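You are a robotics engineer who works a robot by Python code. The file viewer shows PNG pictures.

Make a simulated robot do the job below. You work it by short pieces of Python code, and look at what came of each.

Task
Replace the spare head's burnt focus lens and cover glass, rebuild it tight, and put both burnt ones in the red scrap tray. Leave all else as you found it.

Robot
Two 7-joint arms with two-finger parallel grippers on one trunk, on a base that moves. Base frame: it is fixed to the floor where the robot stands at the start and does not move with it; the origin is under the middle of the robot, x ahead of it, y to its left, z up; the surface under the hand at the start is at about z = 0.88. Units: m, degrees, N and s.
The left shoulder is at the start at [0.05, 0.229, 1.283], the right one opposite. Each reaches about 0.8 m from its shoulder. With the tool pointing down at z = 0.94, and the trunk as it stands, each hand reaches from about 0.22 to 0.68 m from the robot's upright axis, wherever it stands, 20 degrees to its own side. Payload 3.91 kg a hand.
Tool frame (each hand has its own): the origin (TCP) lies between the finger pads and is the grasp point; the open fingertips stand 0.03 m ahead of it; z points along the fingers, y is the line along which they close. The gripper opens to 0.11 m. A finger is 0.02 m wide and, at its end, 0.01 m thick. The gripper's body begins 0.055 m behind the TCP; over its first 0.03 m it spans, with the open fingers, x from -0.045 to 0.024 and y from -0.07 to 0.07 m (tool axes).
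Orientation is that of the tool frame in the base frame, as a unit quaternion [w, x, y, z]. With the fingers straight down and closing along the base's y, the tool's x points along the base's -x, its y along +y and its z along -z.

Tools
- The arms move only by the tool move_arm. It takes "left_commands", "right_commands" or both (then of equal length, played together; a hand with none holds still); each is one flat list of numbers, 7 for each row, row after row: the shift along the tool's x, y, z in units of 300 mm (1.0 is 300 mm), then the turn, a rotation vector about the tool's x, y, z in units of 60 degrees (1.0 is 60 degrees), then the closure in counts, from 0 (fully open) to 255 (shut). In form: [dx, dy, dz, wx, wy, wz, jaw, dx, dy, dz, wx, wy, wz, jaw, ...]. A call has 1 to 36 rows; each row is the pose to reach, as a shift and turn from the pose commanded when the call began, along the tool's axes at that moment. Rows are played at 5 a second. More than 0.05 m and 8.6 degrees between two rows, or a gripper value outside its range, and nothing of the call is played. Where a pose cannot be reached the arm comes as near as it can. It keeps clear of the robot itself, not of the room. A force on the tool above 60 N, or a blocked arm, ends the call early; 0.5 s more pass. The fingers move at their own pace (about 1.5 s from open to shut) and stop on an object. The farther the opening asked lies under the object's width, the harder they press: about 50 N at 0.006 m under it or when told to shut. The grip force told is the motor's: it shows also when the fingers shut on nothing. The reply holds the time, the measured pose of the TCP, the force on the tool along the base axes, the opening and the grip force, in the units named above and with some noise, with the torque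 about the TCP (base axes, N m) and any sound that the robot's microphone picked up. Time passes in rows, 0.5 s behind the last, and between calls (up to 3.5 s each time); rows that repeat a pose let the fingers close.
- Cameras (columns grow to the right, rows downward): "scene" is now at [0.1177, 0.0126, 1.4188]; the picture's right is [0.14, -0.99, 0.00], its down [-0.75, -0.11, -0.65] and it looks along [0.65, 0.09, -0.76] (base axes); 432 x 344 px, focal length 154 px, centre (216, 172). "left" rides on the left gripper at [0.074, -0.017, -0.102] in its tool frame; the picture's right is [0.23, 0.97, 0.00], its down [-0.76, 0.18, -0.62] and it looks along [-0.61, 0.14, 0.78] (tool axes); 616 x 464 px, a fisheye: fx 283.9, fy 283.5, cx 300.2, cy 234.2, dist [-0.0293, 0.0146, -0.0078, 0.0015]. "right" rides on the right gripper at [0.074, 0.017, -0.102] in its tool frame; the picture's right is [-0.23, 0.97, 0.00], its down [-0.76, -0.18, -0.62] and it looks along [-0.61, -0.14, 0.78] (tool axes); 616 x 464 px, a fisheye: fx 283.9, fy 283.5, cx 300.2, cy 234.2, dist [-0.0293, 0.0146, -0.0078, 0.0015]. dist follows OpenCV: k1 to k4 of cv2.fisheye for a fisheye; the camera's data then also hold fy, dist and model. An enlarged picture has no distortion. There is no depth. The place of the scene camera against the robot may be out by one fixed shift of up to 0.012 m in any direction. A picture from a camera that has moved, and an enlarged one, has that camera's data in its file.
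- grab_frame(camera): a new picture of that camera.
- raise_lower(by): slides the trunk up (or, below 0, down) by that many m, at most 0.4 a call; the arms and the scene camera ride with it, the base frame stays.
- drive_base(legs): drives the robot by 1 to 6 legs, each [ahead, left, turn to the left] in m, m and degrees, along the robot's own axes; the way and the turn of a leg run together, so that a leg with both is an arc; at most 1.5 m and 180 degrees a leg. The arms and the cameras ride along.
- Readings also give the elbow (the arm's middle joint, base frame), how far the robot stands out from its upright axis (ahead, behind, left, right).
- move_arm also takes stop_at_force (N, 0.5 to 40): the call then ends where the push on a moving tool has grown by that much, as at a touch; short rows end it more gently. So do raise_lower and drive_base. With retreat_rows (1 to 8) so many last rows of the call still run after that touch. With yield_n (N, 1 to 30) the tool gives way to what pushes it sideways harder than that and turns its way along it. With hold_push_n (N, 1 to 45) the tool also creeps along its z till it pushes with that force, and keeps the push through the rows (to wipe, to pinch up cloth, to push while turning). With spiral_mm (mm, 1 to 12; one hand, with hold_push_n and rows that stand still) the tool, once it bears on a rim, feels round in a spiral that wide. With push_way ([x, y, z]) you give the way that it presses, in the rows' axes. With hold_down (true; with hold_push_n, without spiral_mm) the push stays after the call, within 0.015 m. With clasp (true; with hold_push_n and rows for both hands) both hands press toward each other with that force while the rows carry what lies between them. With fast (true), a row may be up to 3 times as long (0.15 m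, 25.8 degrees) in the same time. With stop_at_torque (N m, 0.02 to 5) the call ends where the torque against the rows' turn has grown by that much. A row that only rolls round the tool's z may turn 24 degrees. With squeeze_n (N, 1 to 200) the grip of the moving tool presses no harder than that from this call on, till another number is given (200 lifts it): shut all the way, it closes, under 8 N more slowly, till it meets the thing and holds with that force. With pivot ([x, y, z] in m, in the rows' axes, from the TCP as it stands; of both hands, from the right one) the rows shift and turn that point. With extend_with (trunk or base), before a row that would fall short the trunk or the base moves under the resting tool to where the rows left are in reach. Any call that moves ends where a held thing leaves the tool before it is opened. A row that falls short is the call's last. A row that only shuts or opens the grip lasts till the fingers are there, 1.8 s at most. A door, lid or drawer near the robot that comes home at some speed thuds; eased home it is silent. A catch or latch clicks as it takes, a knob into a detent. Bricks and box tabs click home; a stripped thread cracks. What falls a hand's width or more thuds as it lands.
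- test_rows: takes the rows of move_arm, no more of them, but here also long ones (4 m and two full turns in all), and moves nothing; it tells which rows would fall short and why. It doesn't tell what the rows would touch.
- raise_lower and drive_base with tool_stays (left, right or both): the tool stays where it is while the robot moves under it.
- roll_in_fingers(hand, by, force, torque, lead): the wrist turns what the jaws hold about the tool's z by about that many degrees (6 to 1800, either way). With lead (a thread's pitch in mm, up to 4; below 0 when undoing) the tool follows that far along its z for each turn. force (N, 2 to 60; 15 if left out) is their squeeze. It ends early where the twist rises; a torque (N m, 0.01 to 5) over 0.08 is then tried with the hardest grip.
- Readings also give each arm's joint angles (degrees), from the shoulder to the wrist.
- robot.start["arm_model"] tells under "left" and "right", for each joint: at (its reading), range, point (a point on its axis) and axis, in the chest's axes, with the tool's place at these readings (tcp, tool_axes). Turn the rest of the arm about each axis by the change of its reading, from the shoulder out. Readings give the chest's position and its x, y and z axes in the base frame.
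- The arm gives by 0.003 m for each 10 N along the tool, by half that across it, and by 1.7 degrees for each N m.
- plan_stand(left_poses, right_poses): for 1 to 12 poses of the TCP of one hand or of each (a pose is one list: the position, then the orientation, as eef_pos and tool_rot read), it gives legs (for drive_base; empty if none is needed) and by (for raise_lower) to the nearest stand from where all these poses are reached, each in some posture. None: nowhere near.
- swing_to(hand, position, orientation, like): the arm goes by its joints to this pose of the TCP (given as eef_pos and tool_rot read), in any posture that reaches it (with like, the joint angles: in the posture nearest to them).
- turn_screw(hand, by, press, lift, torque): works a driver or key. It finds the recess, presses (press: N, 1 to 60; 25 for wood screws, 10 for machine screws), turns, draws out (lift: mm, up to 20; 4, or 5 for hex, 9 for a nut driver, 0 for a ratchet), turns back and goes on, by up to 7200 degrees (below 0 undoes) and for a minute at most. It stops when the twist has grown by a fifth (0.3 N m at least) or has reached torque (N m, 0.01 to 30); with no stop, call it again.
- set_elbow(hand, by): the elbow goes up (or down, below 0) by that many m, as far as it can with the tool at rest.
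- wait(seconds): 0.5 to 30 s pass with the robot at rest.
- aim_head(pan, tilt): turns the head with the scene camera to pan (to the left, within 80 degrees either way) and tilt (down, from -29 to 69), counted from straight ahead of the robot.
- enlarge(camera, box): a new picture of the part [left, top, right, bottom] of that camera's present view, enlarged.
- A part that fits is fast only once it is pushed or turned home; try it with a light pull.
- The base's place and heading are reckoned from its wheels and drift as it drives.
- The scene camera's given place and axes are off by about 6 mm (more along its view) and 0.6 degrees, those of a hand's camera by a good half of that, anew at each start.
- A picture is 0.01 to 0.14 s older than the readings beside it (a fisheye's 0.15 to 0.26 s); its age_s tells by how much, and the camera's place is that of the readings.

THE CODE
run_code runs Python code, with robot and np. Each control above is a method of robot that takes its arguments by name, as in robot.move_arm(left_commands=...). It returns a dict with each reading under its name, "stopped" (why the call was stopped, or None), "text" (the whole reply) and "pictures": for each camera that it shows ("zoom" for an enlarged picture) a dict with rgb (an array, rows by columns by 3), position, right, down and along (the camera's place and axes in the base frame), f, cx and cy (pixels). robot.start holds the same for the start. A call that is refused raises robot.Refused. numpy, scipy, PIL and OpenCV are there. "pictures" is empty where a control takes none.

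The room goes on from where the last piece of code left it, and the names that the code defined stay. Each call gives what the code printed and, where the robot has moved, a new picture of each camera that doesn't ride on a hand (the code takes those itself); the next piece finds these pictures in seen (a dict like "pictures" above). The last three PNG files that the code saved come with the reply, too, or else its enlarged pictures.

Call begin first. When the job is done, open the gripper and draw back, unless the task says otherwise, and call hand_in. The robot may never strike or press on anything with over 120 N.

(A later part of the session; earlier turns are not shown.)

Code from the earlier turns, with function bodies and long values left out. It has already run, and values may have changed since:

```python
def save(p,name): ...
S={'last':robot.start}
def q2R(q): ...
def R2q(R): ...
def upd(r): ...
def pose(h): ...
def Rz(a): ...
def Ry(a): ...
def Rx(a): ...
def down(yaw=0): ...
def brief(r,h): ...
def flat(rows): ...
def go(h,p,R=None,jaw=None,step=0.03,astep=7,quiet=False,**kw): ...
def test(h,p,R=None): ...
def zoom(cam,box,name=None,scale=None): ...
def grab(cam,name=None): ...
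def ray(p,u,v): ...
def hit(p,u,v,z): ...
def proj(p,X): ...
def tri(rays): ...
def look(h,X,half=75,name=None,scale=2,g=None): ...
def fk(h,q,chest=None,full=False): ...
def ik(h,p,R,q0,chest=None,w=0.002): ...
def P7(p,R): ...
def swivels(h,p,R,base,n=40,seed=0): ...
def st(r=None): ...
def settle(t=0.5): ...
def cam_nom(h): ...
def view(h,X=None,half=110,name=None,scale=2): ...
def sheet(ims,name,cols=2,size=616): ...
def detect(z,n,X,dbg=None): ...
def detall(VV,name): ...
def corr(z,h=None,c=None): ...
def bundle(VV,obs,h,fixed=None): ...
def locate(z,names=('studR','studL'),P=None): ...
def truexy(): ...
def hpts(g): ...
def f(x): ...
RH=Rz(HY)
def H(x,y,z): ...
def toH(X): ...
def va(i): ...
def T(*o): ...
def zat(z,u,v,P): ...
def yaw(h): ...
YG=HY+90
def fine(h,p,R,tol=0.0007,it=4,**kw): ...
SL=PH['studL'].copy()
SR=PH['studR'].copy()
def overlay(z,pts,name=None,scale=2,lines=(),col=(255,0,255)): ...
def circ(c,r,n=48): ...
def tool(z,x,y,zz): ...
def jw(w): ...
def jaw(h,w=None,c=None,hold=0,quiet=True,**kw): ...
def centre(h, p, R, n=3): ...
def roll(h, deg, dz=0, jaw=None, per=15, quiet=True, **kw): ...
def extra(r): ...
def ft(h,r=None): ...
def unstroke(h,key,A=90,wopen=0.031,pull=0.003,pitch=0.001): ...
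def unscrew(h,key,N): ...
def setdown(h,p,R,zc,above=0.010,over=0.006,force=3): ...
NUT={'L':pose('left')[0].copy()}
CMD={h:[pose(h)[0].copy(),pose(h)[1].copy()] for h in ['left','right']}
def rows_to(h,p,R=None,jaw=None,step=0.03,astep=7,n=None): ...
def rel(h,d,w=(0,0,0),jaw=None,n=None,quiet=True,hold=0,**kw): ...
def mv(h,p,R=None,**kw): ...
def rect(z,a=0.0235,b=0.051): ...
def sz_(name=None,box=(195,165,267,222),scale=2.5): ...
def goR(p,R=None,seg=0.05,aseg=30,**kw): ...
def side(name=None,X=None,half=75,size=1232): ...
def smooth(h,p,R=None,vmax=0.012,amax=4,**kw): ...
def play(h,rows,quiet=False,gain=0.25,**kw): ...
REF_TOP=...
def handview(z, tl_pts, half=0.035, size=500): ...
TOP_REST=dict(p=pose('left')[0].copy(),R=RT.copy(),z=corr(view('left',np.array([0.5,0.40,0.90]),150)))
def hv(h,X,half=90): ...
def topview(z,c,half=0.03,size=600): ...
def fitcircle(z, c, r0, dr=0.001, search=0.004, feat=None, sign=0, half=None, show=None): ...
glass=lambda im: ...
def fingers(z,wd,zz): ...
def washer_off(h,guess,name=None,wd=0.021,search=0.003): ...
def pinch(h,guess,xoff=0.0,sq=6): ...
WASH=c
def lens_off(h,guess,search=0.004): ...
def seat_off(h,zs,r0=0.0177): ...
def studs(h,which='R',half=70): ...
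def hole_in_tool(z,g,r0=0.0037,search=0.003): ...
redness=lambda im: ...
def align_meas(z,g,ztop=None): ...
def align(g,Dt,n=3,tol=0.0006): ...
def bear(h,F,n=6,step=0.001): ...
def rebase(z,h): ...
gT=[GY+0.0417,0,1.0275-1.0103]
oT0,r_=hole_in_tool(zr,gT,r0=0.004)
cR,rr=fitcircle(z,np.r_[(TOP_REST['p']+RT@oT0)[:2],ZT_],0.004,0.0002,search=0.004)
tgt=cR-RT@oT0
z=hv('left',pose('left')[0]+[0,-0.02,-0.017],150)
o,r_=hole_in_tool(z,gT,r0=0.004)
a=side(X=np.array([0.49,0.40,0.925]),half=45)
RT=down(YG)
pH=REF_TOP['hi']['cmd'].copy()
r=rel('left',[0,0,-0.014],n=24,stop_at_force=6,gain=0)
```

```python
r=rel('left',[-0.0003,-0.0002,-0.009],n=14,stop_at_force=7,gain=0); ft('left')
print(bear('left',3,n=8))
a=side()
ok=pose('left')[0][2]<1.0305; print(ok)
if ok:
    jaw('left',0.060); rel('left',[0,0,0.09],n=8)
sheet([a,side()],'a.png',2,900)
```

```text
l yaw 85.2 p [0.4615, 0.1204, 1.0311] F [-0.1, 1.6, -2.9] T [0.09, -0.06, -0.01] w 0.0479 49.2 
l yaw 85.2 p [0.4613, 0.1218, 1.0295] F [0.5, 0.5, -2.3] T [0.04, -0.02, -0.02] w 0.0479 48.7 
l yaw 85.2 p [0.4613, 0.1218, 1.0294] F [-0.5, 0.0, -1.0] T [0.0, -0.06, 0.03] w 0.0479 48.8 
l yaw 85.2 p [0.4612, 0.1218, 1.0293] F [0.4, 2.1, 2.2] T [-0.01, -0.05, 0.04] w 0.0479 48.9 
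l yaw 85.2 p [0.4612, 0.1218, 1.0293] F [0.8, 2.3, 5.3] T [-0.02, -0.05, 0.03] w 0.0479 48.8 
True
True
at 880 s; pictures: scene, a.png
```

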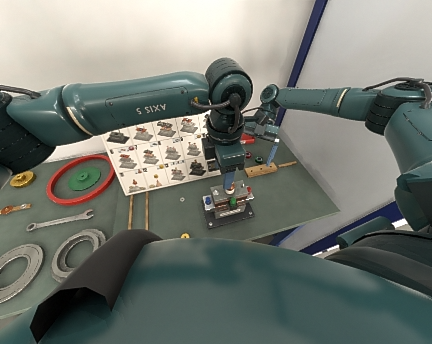

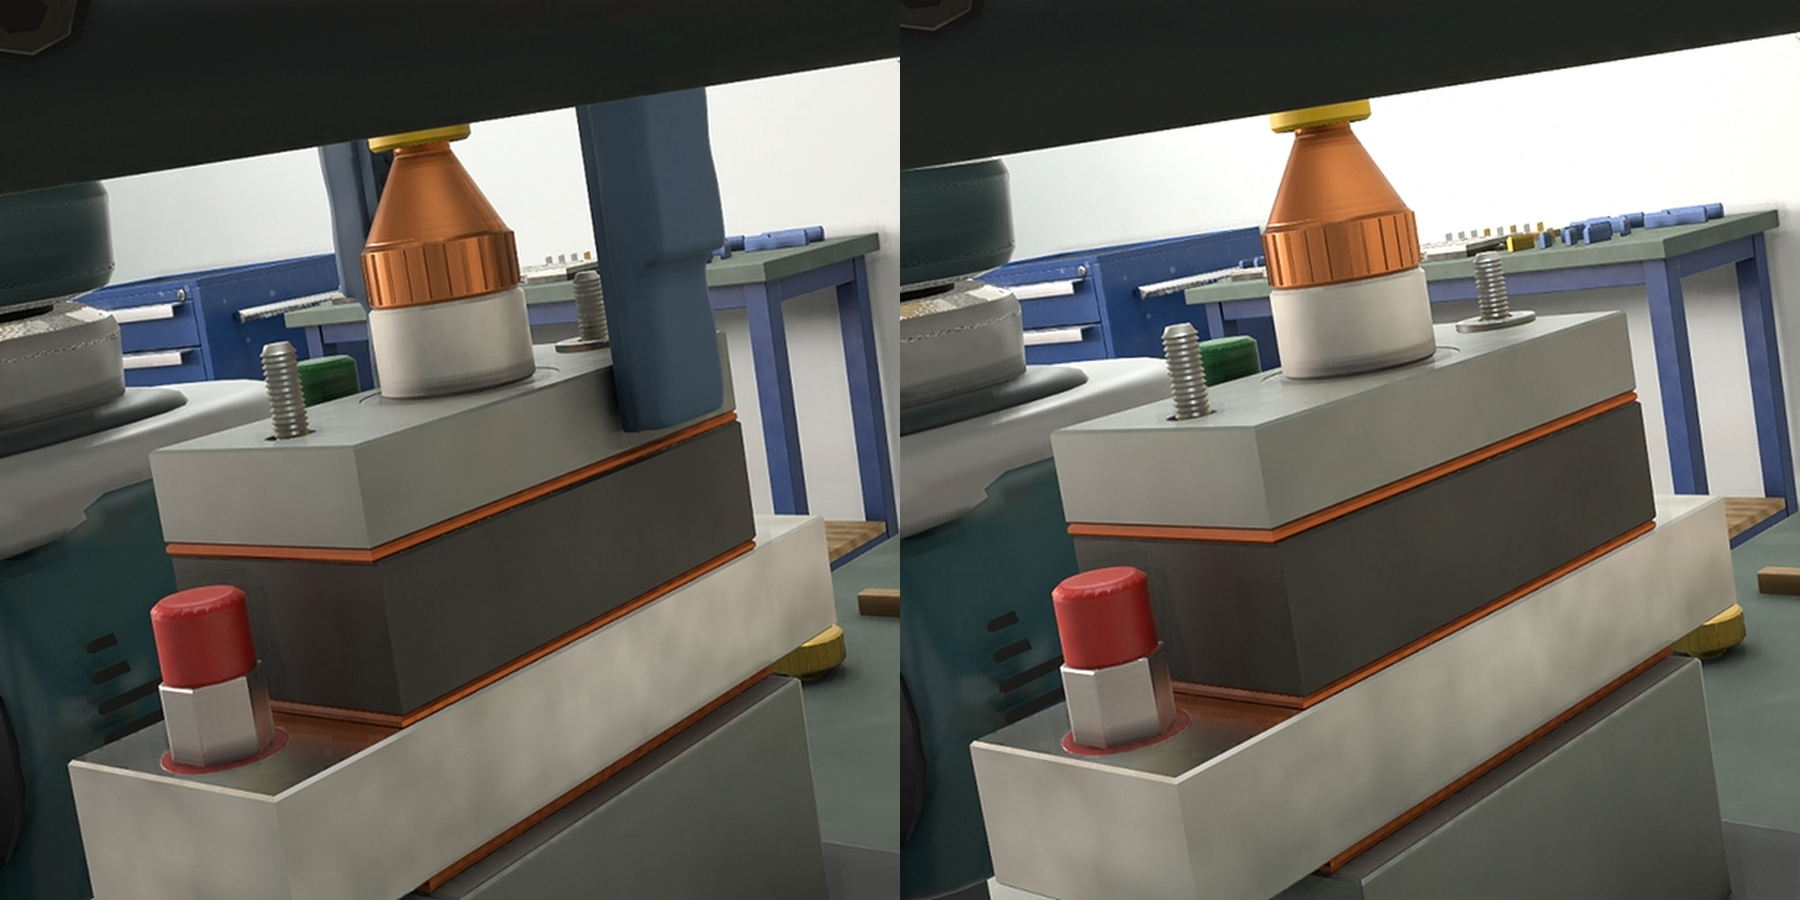

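```python
mv('left',[0.52,0.23,1.11],down(20)); jaw('left',0.023)
mv('left',np.r_[WASH[:2],1.0],down(-10))
mv('left',np.r_[WASH[:2],0.935],down(-10))
c,o=washer_off('left',WASH,wd=0.023)
r=rel('left',pose('left')[1]@np.array([o[0],o[1],0])+[0,0,0.916-CMD['left'][0][2]],n=6,stop_at_force=3); ft('left')
a,o=pinch('left',c,0.0,sq=8)
r=rel('left',[0,0,0.006],n=4,gain=0,hold=2); ft('left')
p,R=pose('left'); c,oW=washer_off('left',p+R@np.array([o[0],0,0.0284]),wd=0.015); b=S['wim']
sheet([a,b,side(X=c,half=30)],'a.png',3,650)
```

```text
washer in tool [-1.6681  1.3218 53.3911] r 7.8
l yaw -10.1 p [0.5558, 0.2448, 0.9162] F [-0.5, -0.6, 0.6] T [-0.04, -0.01, 0.01] w 0.0225 0.0 
washer in tool [ 0.9486 -0.0771 34.3041] r 7.82
l yaw -10.1 p [0.5549, 0.2446, 0.9123] F [0.4, -0.3, -0.5] T [0.0, 0.01, -0.02] w 0.0225 0.1 stopped in row 11 (left hand): the force on the tool changed by as much as was asked; the commanded pose now lies on the row's line, as far along as the tool got
l yaw -10.1 p [0.555, 0.2446, 0.9123] F [0.4, 0.5, 0.2] T [0.04, 0.0, -0.01] w 0.0225 0.1 
l yaw -10.1 p [0.555, 0.2446, 0.9123] F [0.3, 0.3, 0.0] T [0.01, 0.02, -0.03] w 0.0225 0.1 
l yaw -10.1 p [0.5556, 0.245, 0.9094] F [-0.7, -0.4, 0.7] T [0.01, 0.0, 0.02] w 0.0225 0.9 
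washer in tool [ 1.2007 -0.1523 27.4052] r 7.73
l yaw -10.0 p [0.5539, 0.2439, 0.9103] F [0.2, -0.4, 3.0] T [0.04, -0.02, 0.0] w 0.0146 8.2 
l yaw -10.0 p [0.5556, 0.2445, 0.9158] F [0.4, 0.0, 0.7] T [0.02, 0.03, 0.02] w 0.0146 8.3 
washer in tool [-0.1477  0.1997 28.3   ] r 7.81
at 899 s; pictures: scene, a.png
```

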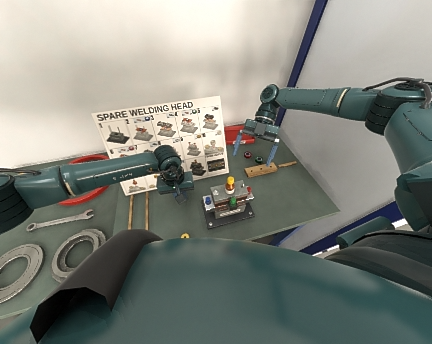

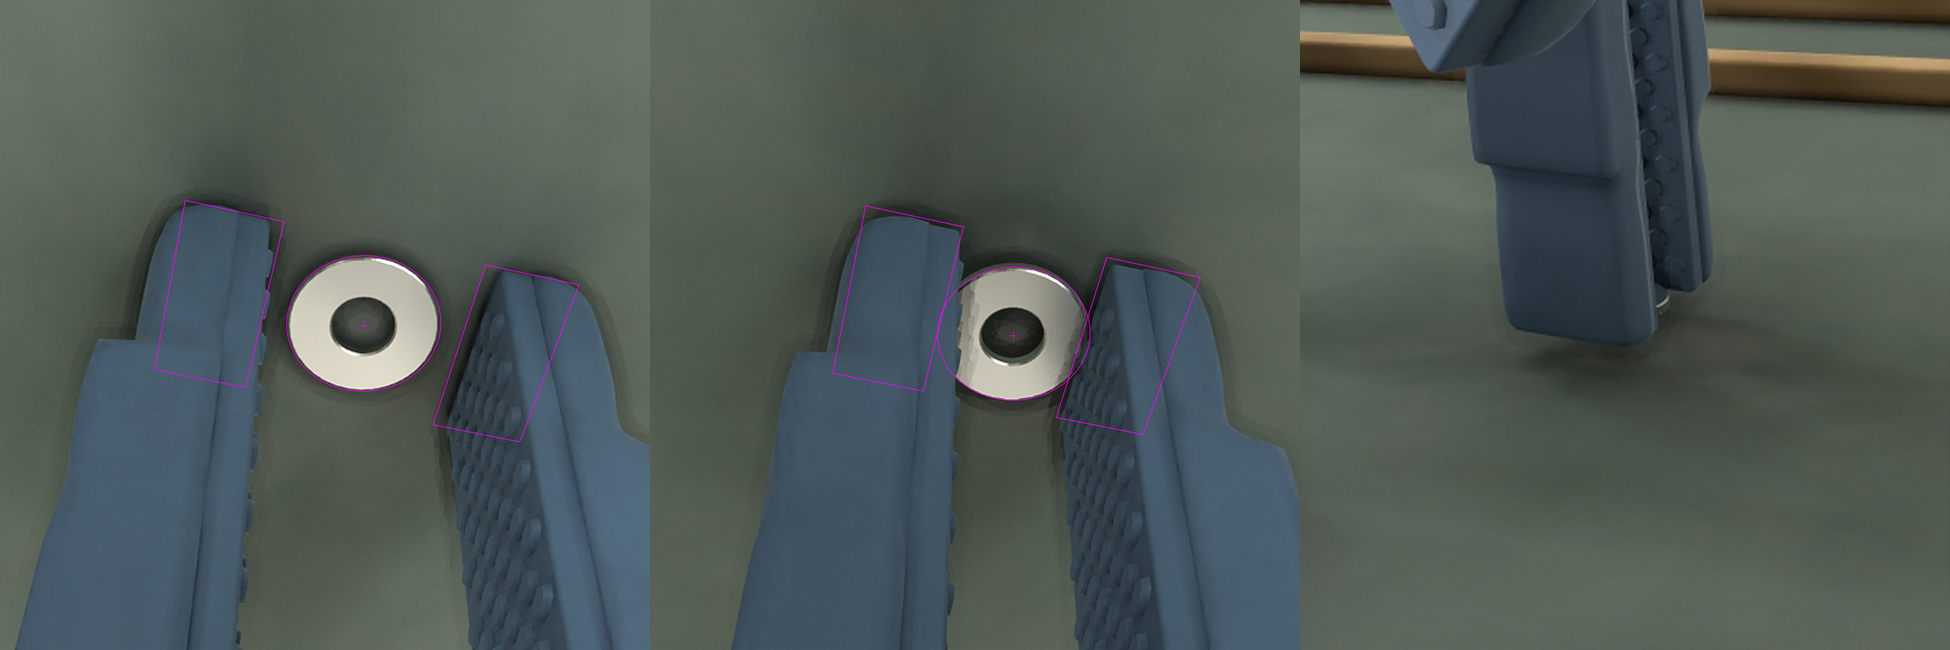

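```python
smooth('left',[0.54,0.245,1.05],down(0),vmax=0.02)
smooth('left',[0.50,0.21,1.115],down(YG),vmax=0.02,amax=5)
smooth('left',np.r_[SR[:2],1.115],down(YG),vmax=0.02)
smooth('left',np.r_[SR[:2],1.080],down(YG),vmax=0.008); ft('left')
def meas_R(off,tip=True,X=None):
    z=hv('left',H(0,-0.052,1.01),100)
    cc,rr=fitcircle(z,H(0,-0.066,0.990),0.007,0.0002,search=0.003,feat=redness,sign=1); ims=[S['fitim']]
    out={'cap':cc,'obj':tool(z,*off),'z':z}
    if tip:
        g=SR+(cc-H(0,-0.066,0.990)); ct,rt=fitcircle(z,g,0.002,0.0001,search=0.0012); ims.append(S['fitim']); out['tip']=ct
        print('tip-cap',(ct-cc)[:2]*1000,round(rt*1000,2),'obj-tip',(out['obj']-ct)*1000)
    out['ims']=ims; return out
p,R=pose('left'); c,oW=washer_off('left',p+R@oW,wd=0.015)
m=meas_R(oW); TIPCAP=(m['tip']-m['cap'])*[1,1,0]
sheet(m['ims']+[S['wim']],'a.png',3,600)
```

```text
l yaw 85.5 p [0.4562, 0.0557, 1.0796] F [0.0, 0.4, -0.1] T [0.01, 0.01, -0.02] w 0.0146 7.9 
washer in tool [-0.3891  0.2492 28.3003] r 7.64
tip-cap [ 2.0243 24.39  ] 1.95 obj-tip [-0.5255 -0.802  25.5328]
at 913 s; pictures: scene, a.png
```

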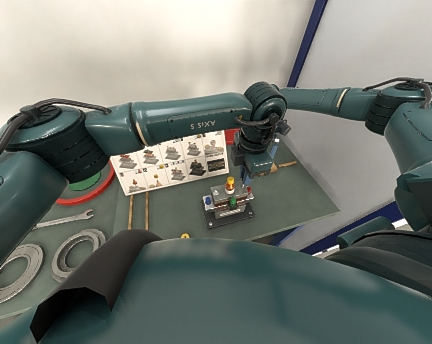

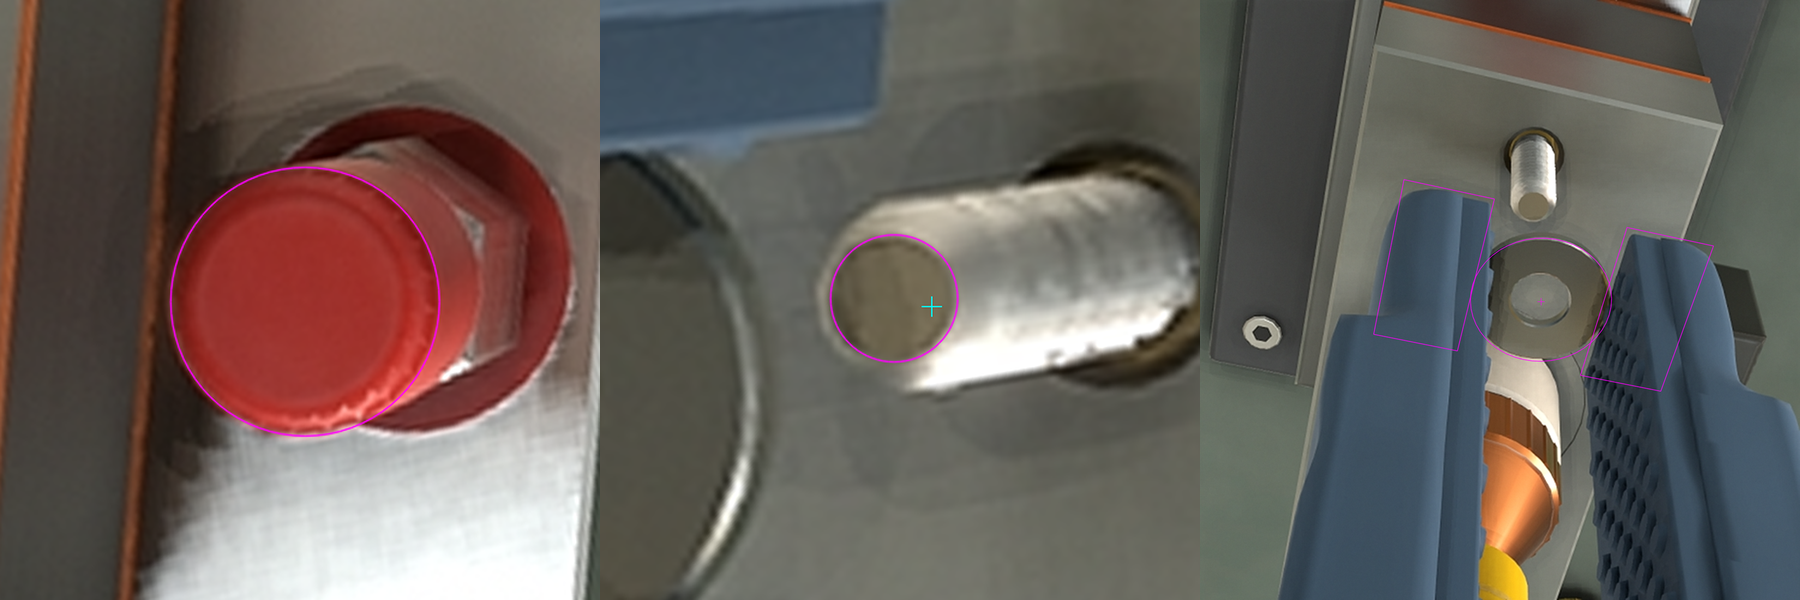

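```python
r=rel('left',[0.0005,0.0008,-0.0205],n=10,gain=0,stop_at_force=2.5); ft('left')
def errR(off):
    m=meas_R(off,tip=False); e=(m['obj']-(m['cap']+TIPCAP))*[1,1,0]; print('obj - stud',e[:2]*1000,'height',round((m['obj'][2]-1.0258)*1000,1)); return e
for i in range(3):
    e=errR(oW)
    if np.linalg.norm(e)<0.0005: break
    rel('left',-0.8*e,gain=0)
a=hv('left',SR,45); b=side(X=SR,half=30)
sheet([a,b],'a.png',2,800)
```

```text
l yaw 85.5 p [0.4573, 0.0557, 1.0591] F [0.5, -0.5, -0.4] T [-0.01, -0.03, 0.01] w 0.0146 8.3 
obj - stud [0.7045 0.883 ] height 5.1
obj - stud [-0.6218  0.1758] height 5.2
obj - stud [0.2132 0.2209] height 3.9
at 919 s; pictures: scene, a.png
```

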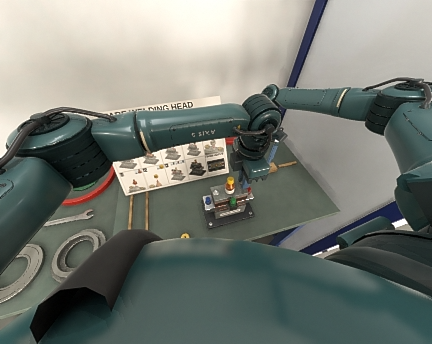

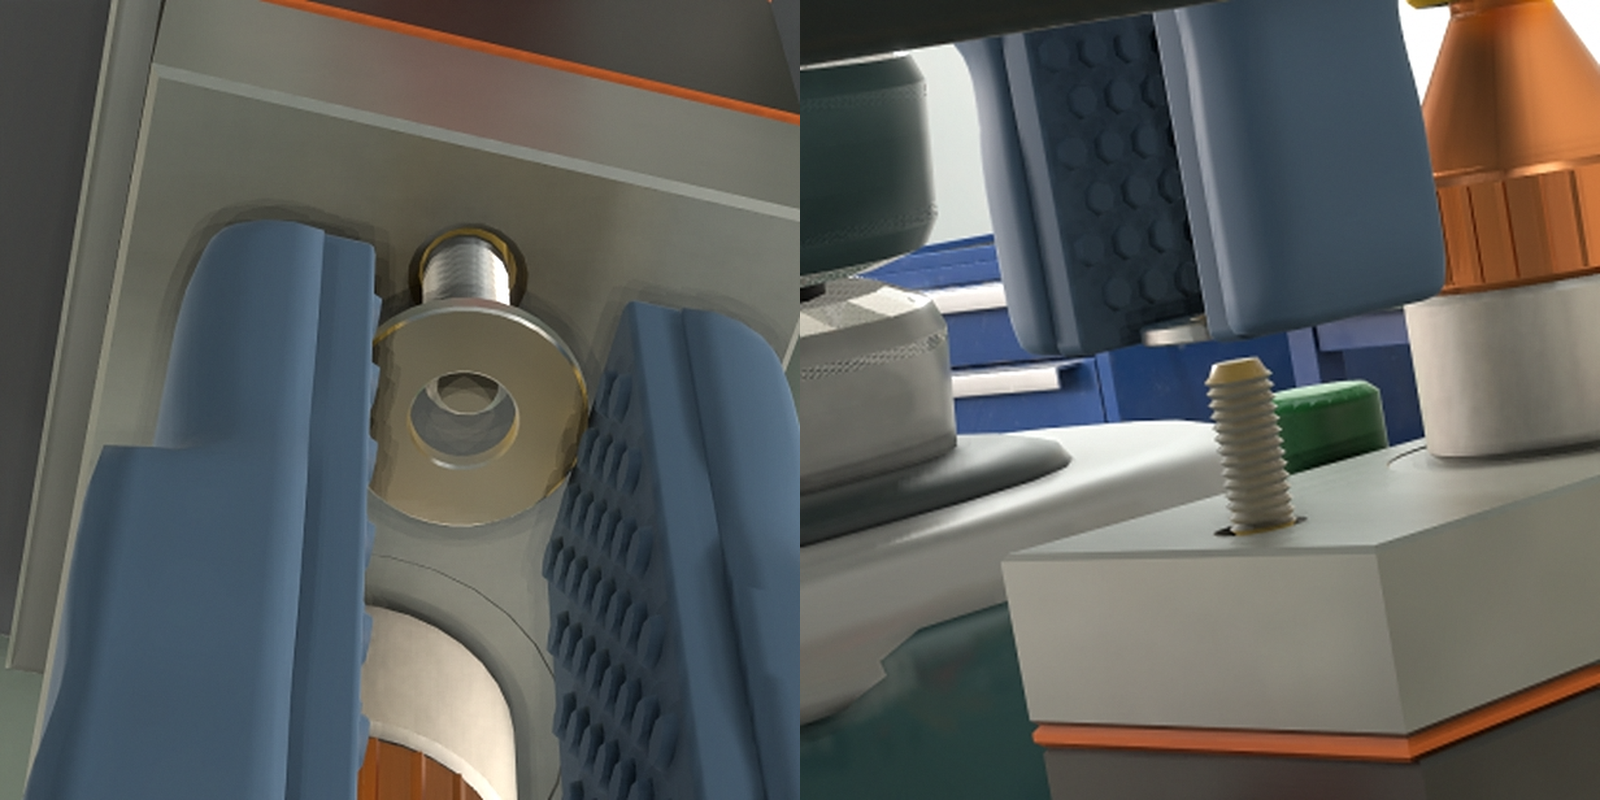

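```python
r=rel('left',[-0.0001,-0.0001,-0.008],n=14,gain=0,stop_at_force=3); ft('left')
a=hv('left',SR,45); b=side(X=SR,half=30)
sheet([a,b],'a.png',2,800)
```

```text
l yaw 85.5 p [0.4566, 0.0564, 1.0507] F [0.4, -0.4, 0.8] T [-0.03, -0.01, 0.01] w 0.0146 7.9
at 923 s; pictures: scene, a.png
```

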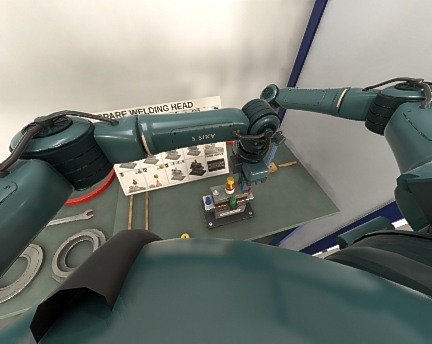

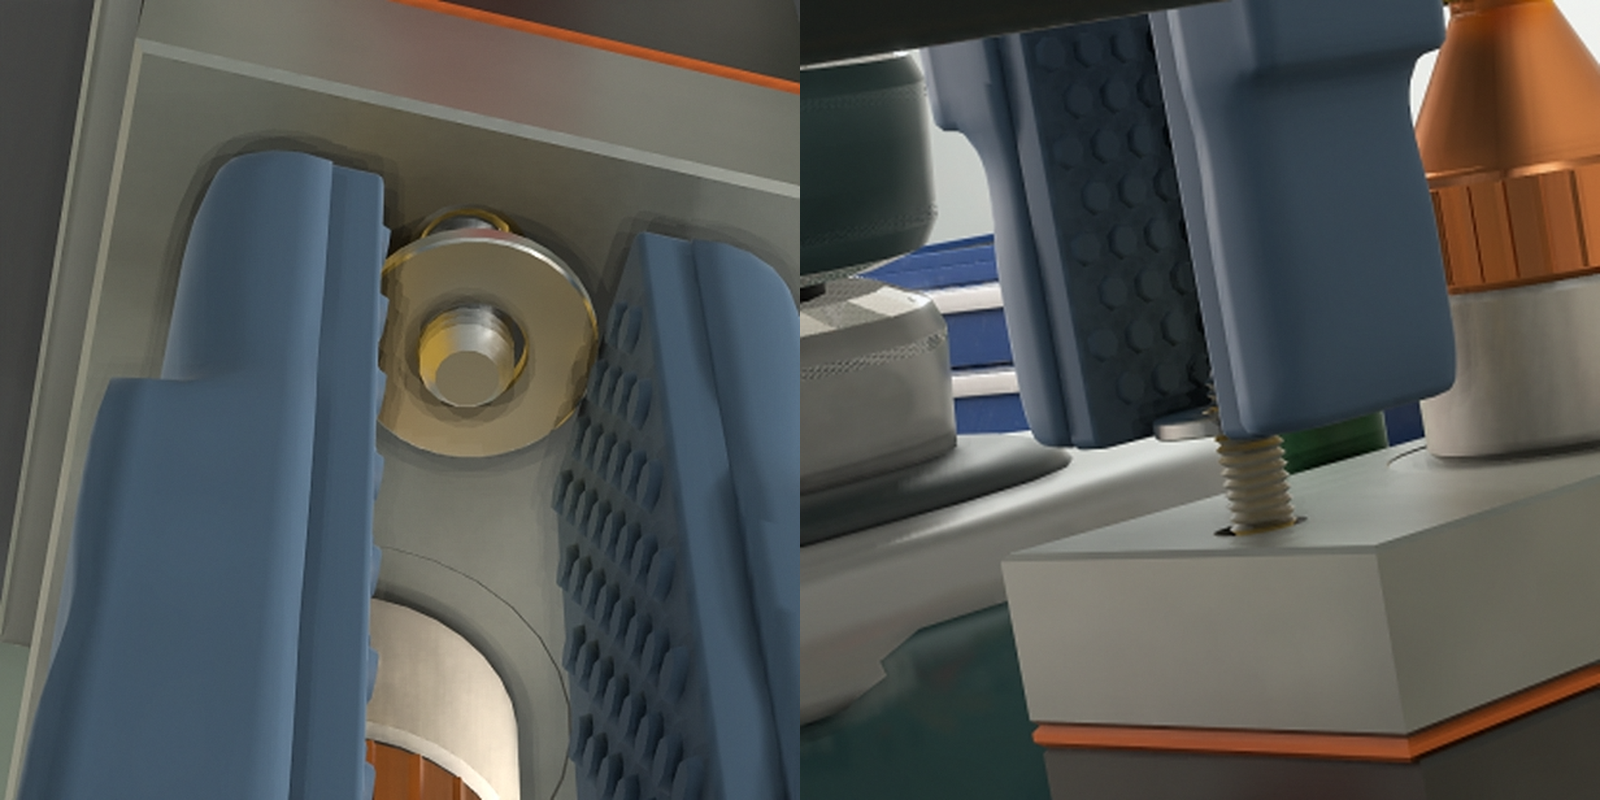

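```python
r=rel('left',[0.0001,0,-0.007],n=10,gain=0,stop_at_force=3); ft('left')
jaw('left',0.034,squeeze_n=200); rel('left',[0,0,0.075],n=8)
a=side()
mv('left',[0.43,0.25,1.12],down(30))
ZN=0.8795+0.014
def nut_off(guess,search=0.004):
    z=hv('left',guess,70); c,r_=fitcircle(z,guess,0.0114,0.0002,search=search); a=S['fitim']
    c2,r2=fitcircle(z,c,0.004,0.0002,search=0.0008); S['nim']=[a,S['fitim']]
    o=z['tR'].T@(c2-z['tp']); print('nut in tool',o*1000,'r',round(r_*1000,2),round(r2*1000,2),'diff',(c2-c)[:2]*1000); return c2,o
mv('left',np.r_[NUT['R'][:2],1.0],down(0)); mv('left',np.r_[NUT['R'][:2],0.945],down(0))
c,o=nut_off(np.r_[NUT['R'][:2],ZN])
sheet([a]+S['nim'],'a.png',3,650)
```

```text
l yaw 85.5 p [0.4561, 0.0562, 1.0437] F [0.9, -0.3, -0.3] T [-0.02, 0.0, -0.02] w 0.0146 8.0 
nut in tool [-0.6734  1.9568 50.4   ] r 11.61 3.68 diff [-0.4842  0.4268]
at 933 s; pictures: scene, a.png
```

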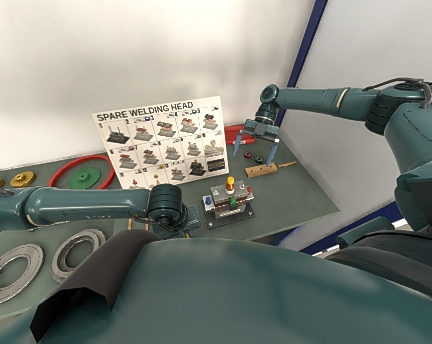

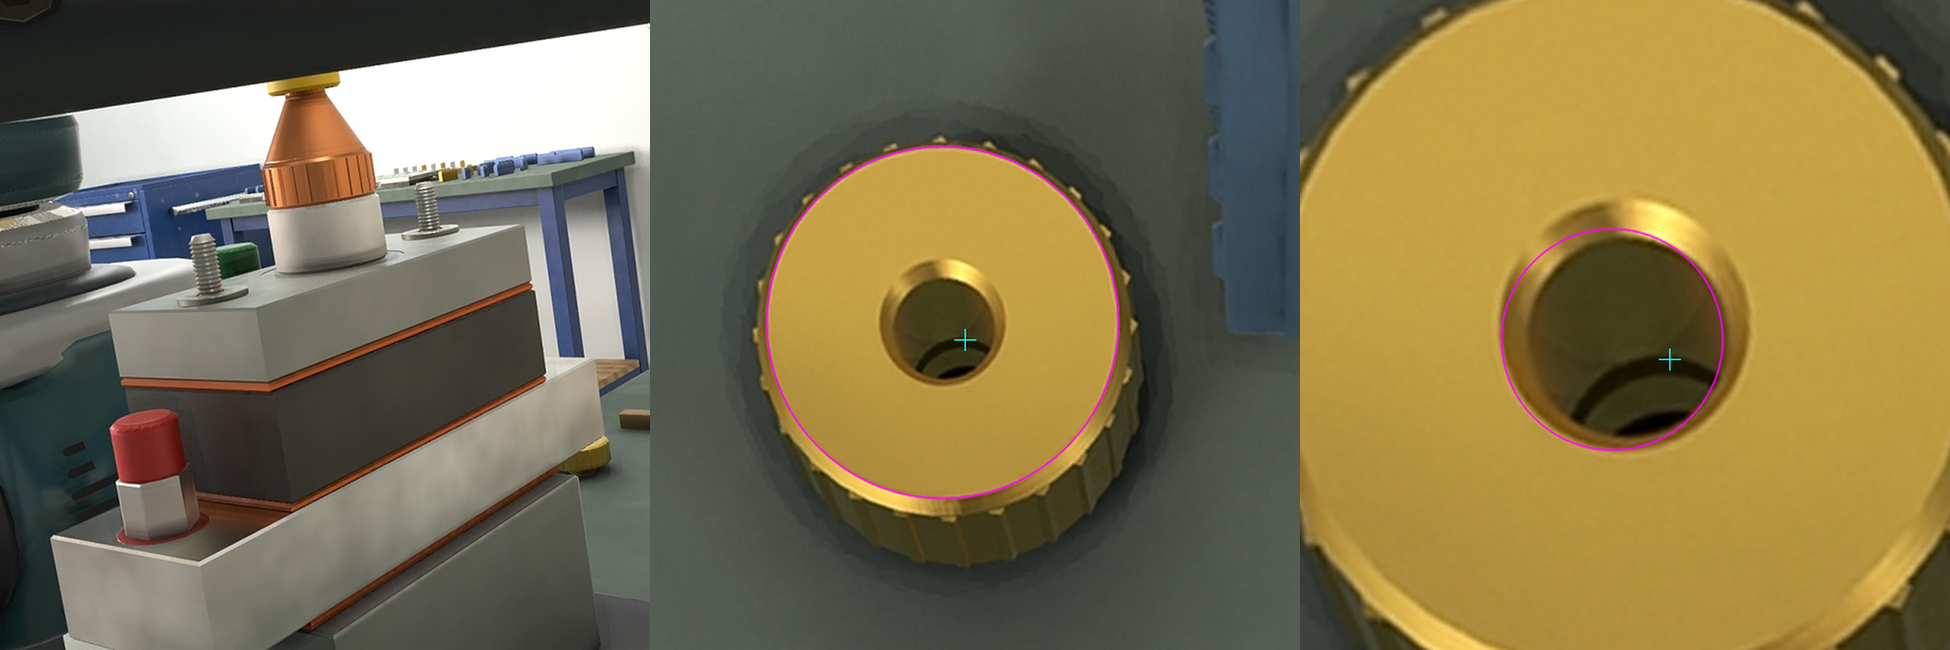

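```python
def nut_off(guess,search=0.003):
    z=hv('left',guess,70); c,r_=fitcircle(z,guess,0.0116,0.0002,search=search); S['nim']=S['fitim']
    o=z['tR'].T@(c-z['tp']); print('nut in tool',o*1000,'r',round(r_*1000,2)); return c,o
def pick_nut(P):
    c,o=nut_off(np.r_[P[:2],ZN],0.004)
    r=rel('left',pose('left')[1]@np.array([o[0],o[1],0])+[0,0,0.9135-CMD['left'][0][2]],n=8,stop_at_force=4); ft('left'); assert not r['stopped']
    for i in range(3):
        c,o=nut_off(c)
        if np.hypot(o[0],o[1])<0.0007: break
        rel('left',pose('left')[1]@np.array([o[0],o[1],0])*0.8,gain=0)
    jaw('left',c=255,hold=3,squeeze_n=8); jaw('left',c=255,hold=2,squeeze_n=200); ft('left')
    c,o=nut_off(c); return o
oNut=pick_nut(NUT['R']); a=S['nim']
smooth('left',[0.415,0.265,1.06],down(0),vmax=0.02)
smooth('left',[0.44,0.21,1.12],down(YG),vmax=0.02,amax=5)
smooth('left',np.r_[SR[:2],1.12],down(YG),vmax=0.02)
smooth('left',np.r_[SR[:2],1.066],down(YG),vmax=0.008); ft('left')
p,R=pose('left'); c,o=nut_off(p+R@oNut); oNut=o
for i in range(3):
    e=errR(oNut+[0,0,0.014])
    if np.linalg.norm(e)<0.0005: break
    rel('left',-0.8*e,gain=0)
sheet([a,S['nim'],side(X=SR,half=30)],'a.png',3,650)
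```

```text
nut in tool [-1.0232  1.3927 50.4   ] r 11.6
l yaw -0.1 p [0.4119, 0.2638, 0.9136] F [0.1, 0.3, -0.1] T [0.0, 0.03, 0.03] w 0.0343 0.1 
nut in tool [ 1.6504  0.5304 20.7   ] r 11.64
nut in tool [ 1.1338 -0.4957 18.8   ] r 11.46
nut in tool [-0.3399  0.7683 20.7   ] r 11.67
l yaw 0.2 p [0.4109, 0.2651, 0.9137] F [-0.4, 0.5, -0.1] T [-0.01, -0.01, 0.0] w 0.023 47.1 
nut in tool [ 0.0614  0.2378 20.2   ] r 11.6
l yaw 85.4 p [0.4573, 0.0569, 1.0665] F [0.7, -0.6, 0.2] T [0.01, -0.02, 0.0] w 0.023 46.9 
nut in tool [-0.0548  0.326  20.3003] r 11.7
obj - stud [0.6139 0.9925] height 6.6
obj - stud [-0.082  -0.8565] height 6.2
obj - stud [-0.5074  0.3721] height 6.5
at 959 s; pictures: scene, a.png
```

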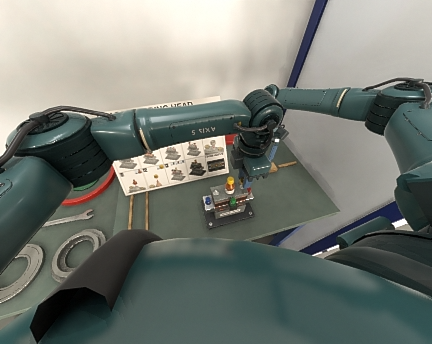

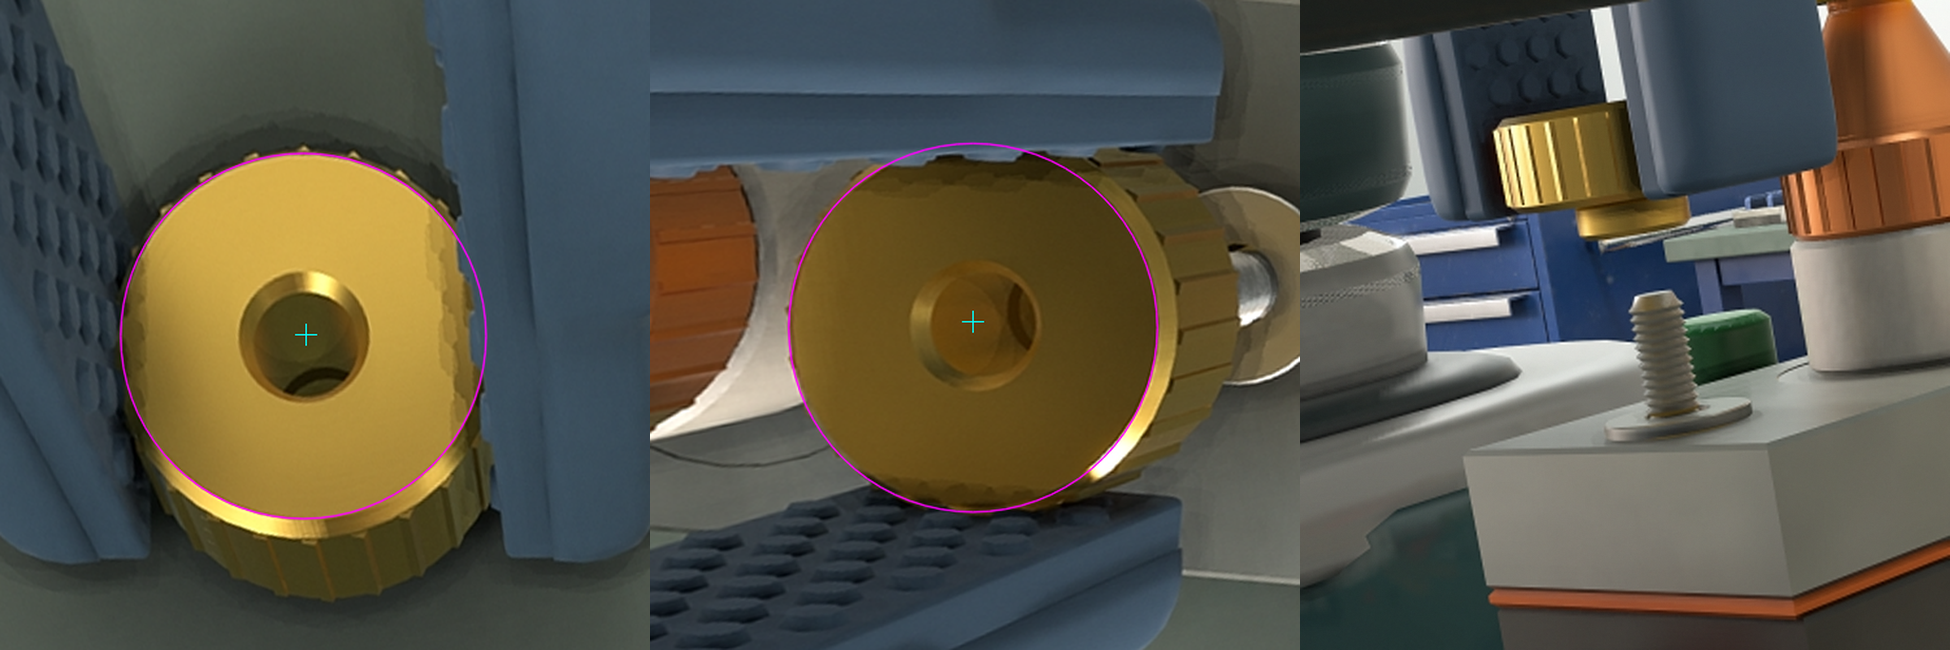

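```python
r=rel('left',[0,0,-0.021],n=26,gain=0,stop_at_force=5); ft('left')
side('a.png',X=SR,half=30,size=900)
```

```text
l yaw 85.4 p [0.4564, 0.0572, 1.0507] F [-1.6, 2.4, -2.6] T [0.0, -0.02, 0.01] w 0.023 47.0 stopped in row 23 (left hand): the force on the tool changed by as much as was asked; the commanded pose now lies on the row's line, as far along as the tool got
at 965 s; pictures: scene, a.png
```

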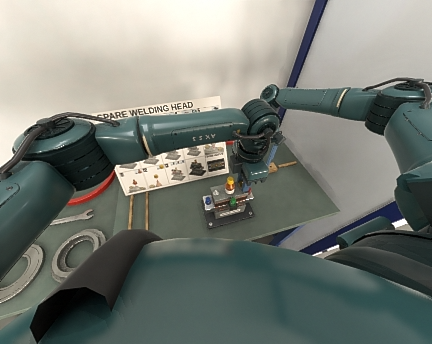

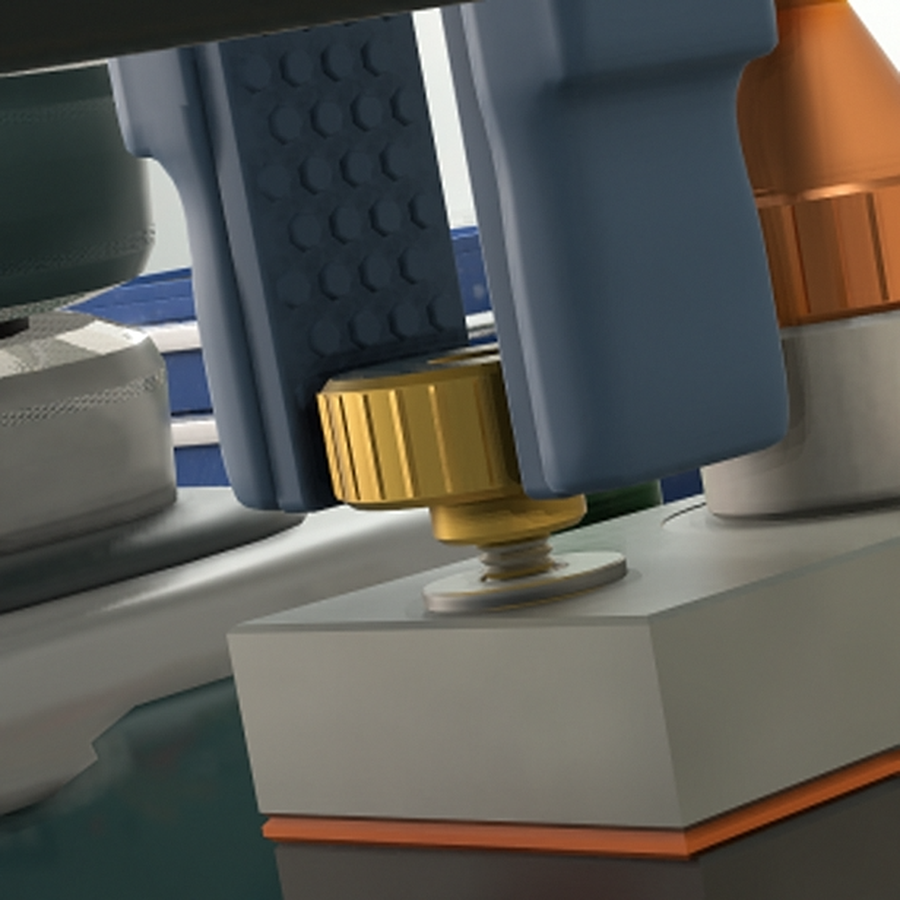

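```python
r=rel('left',[-0.0002,0.0003,-0.0016],gain=0,hold=3); ft('left')
r=roll('left',-45,dz=-0.0001,per=9,stop_at_torque=0.3); ft('left'); TIGHT={'R':45}
def instroke(h,key,tq=0.25,A=90):
    jaw(h,0.031); y0=yaw(h)
    r=roll(h,YG+45-y0,per=22.5)
    # re-centre the aim a little on the stud
    jaw(h,c=255); y1=yaw(h)
    r=roll(h,-A,dz=-0.001*A/360,per=15,stop_at_torque=tq); TIGHT[key]+=y1-yaw(h); print(round(TIGHT[key]),end=' '); ft(h)
    return r['stopped']
r=play('left',[[0,0,-0.0035/0.3,0,0,0,255]]*3,quiet=True); print('pull',r['left_ft_force']); play('left',[[0,0,0.003/0.3,0,0,0,255]],quiet=True)
if r['left_ft_force'][2]<-3:
    for i in range(4):
        if instroke('left','R'): break
side('a.png',X=SR,half=30,size=900)
```

```text
l yaw 85.4 p [0.4557, 0.0561, 1.052] F [-1.0, -0.7, -0.3] T [0.03, 0.03, -0.03] w 0.023 46.8 
l yaw 40.4 p [0.457, 0.0571, 1.0502] F [0.2, 0.5, 1.3] T [0.03, -0.03, 0.03] w 0.023 46.8 
pull [-0.4, 0.2, -7.7]
135 l yaw 40.1 p [0.4568, 0.0569, 1.0501] F [-0.2, 0.4, 0.7] T [0.0, 0.0, -0.05] w 0.0231 50.1 
226 l yaw 40.3 p [0.457, 0.0568, 1.0504] F [2.9, -1.1, 0.2] T [0.02, 0.03, 0.02] w 0.0229 50.1 
316 l yaw 40.1 p [0.4575, 0.0579, 1.0497] F [0.3, 0.5, -0.2] T [-0.03, 0.05, 0.0] w 0.0232 50.1 
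406 l yaw 40.0 p [0.4567, 0.0568, 1.0494] F [0.1, -0.8, -0.7] T [-0.02, 0.01, -0.01] w 0.0231 50.0
at 986 s; pictures: scene, a.png
```

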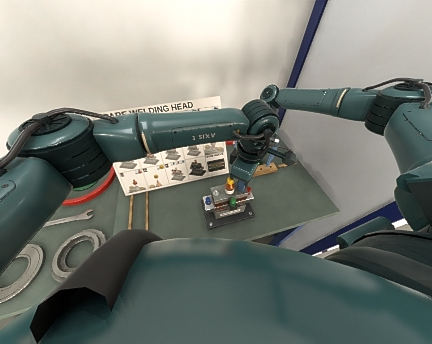

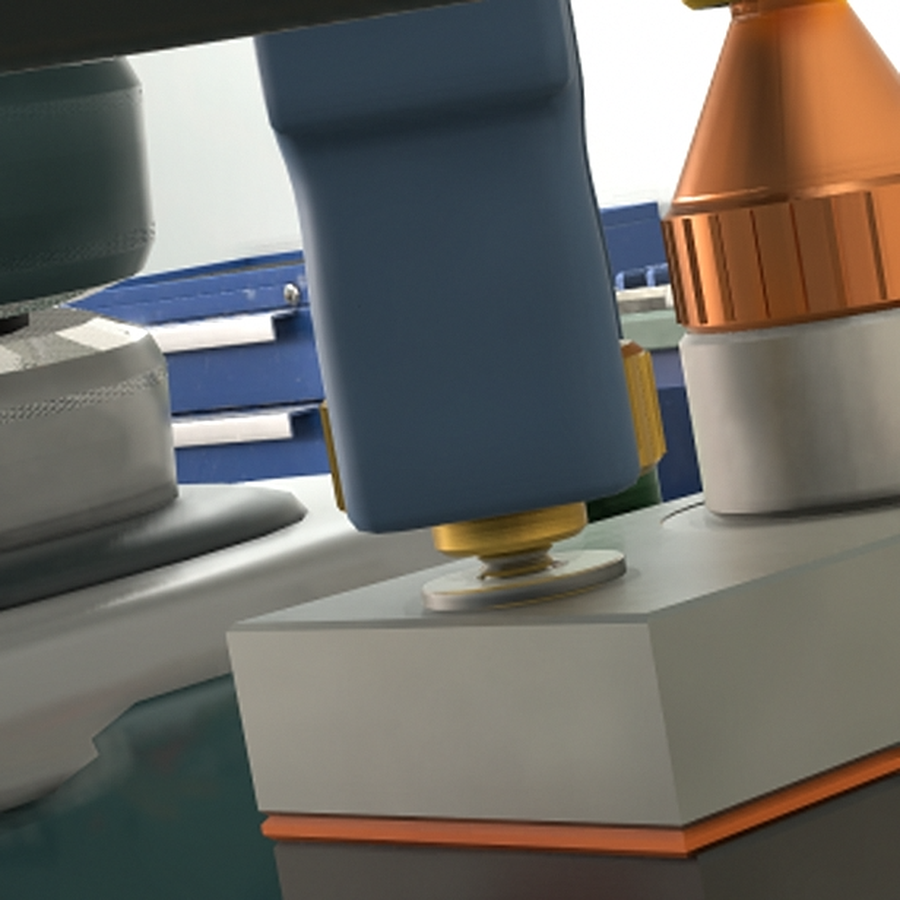

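```python
for i in range(10):
    if instroke('left','R'): break
jaw('left',0.034); roll('left',YG-yaw('left'),per=15); rel('left',[0,0,0.075],n=8)
side('a.png',half=60,size=900)
```

```text
497 l yaw 40.1 p [0.4561, 0.0575, 1.0481] F [2.7, 1.3, 0.9] T [0.04, 0.05, 0.03] w 0.023 50.2 
587 l yaw 40.7 p [0.4554, 0.0557, 1.0501] F [-0.6, 0.3, -2.0] T [-0.02, 0.02, -0.03] w 0.0233 50.4 
677 l yaw 40.2 p [0.4572, 0.0565, 1.0484] F [0.3, -0.3, -2.9] T [-0.07, -0.06, -0.01] w 0.023 49.9 
767 l yaw 40.1 p [0.4558, 0.0556, 1.0493] F [2.8, -2.3, 1.2] T [0.02, -0.02, 0.04] w 0.0232 50.2 
857 l yaw 40.6 p [0.4568, 0.0571, 1.0483] F [-0.3, -0.5, 0.8] T [0.0, -0.02, -0.02] w 0.0232 50.0 
947 l yaw 40.2 p [0.4556, 0.0575, 1.0489] F [0.8, -0.6, 0.3] T [0.06, 0.0, -0.01] w 0.0231 49.7 
1037 l yaw 40.1 p [0.457, 0.0564, 1.0463] F [2.5, -1.9, -2.2] T [0.01, -0.01, 0.02] w 0.0231 50.3 
1128 l yaw 40.6 p [0.4566, 0.0568, 1.0475] F [0.8, 0.1, 0.2] T [0.03, 0.01, 0.03] w 0.023 49.9 
1218 l yaw 40.6 p [0.4563, 0.0565, 1.0472] F [0.2, 0.5, -3.5] T [-0.01, -0.08, -0.01] w 0.023 50.0 
1308 l yaw 40.3 p [0.4567, 0.0564, 1.049] F [2.8, 1.8, -0.1] T [0.01, 0.03, 0.07] w 0.023 49.5
at 1037 s; pictures: scene, a.png
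```

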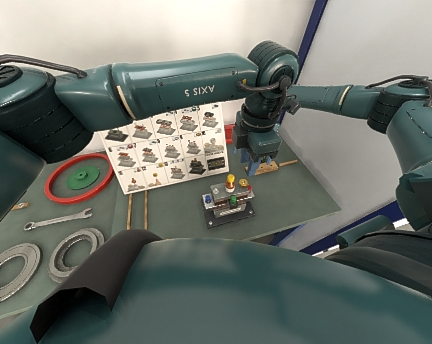

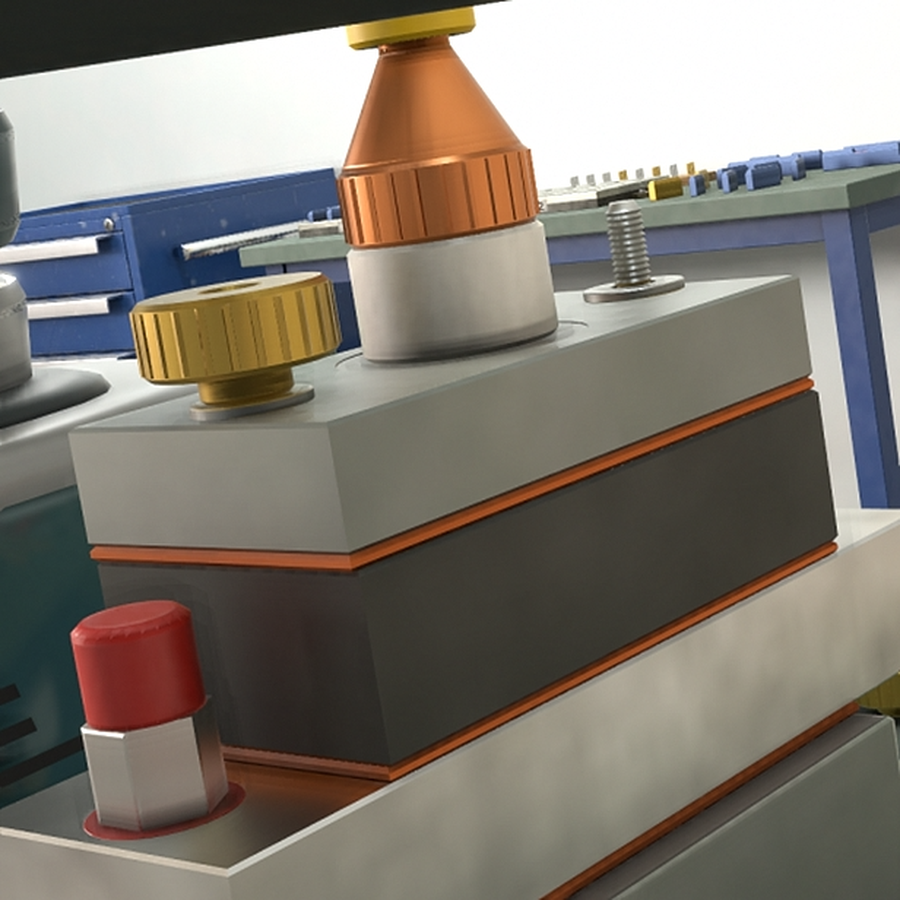

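```python
mv('left',[0.43,0.28,1.12],down(30))
mv('left',np.r_[NUT['L'][:2],1.0],down(0)); mv('left',np.r_[NUT['L'][:2],0.945],down(0))
oNut=pick_nut(NUT['L'])
smooth('left',[0.415,0.30,1.06],down(0),vmax=0.02)
smooth('left',[0.45,0.22,1.10],down(YG),vmax=0.02,amax=5)
smooth('left',np.r_[SL[:2],1.092],down(YG),vmax=0.015); ft('left')
p,R=pose('left'); c,oNut=nut_off(p+R@oNut)
def meas_L(off,tip=False):
    z=hv('left',H(0,0.02,1.04),110)
    cc,rr=fitcircle(z,H(0,0,1.0665),0.0074,0.0006 if tip else 0.0001,search=0.003) if tip else fitcircle(z,H(0,0,1.0665),RCAP,0.0001,search=0.003); ims=[S['fitim']]
    out={'cap':cc,'obj':tool(z,*off),'r':rr}
    if tip:
        ct,rt=fitcircle(z,SL+(cc-H(0,0,1.0665)),0.002,0.0001,search=0.0016); ims.append(S['fitim']); out['tip']=ct
        print('tip-cap',RH.T@(ct-cc)*1000,round(rr*1000,2),round(rt*1000,2),'obj-tip',(out['obj']-ct)*1000)
    out['ims']=ims+[z]; return out
m=meas_L(oNut+[0,0,0.014],True); RCAP=m['r']; TIPCAPL=(m['tip']-m['cap'])*[1,1,0]
sheet(m['ims'],'a.png',3,650)
```

```text
nut in tool [-1.0419 -1.321  50.302 ] r 11.58
l yaw -0.3 p [0.4124, 0.3202, 0.9157] F [0.1, 0.1, -0.3] T [-0.01, -0.02, 0.01] w 0.0343 0.0 
nut in tool [ 0.579   0.9875 22.1999] r 11.71
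nut in tool [ 0.8151  0.3152 19.9962] r 11.54
nut in tool [ 0.7554  0.0311 19.2959] r 11.44
l yaw -0.3 p [0.4109, 0.3195, 0.9135] F [0.2, 0.1, -0.3] T [-0.05, -0.03, 0.01] w 0.0231 46.6 
nut in tool [-0.7785  0.1424 20.0054] r 11.62
l yaw 85.2 p [0.4639, 0.1423, 1.0931] F [0.3, -0.1, -0.1] T [0.01, -0.02, -0.03] w 0.0231 46.8 
nut in tool [-0.7589  0.2645 20.0052] r 11.59
tip-cap [  1.5084  41.826  -40.7328] 7.62 2.02 obj-tip [ 1.4243  0.8685 33.3284]
at 1062 s; pictures: scene, a.png
```

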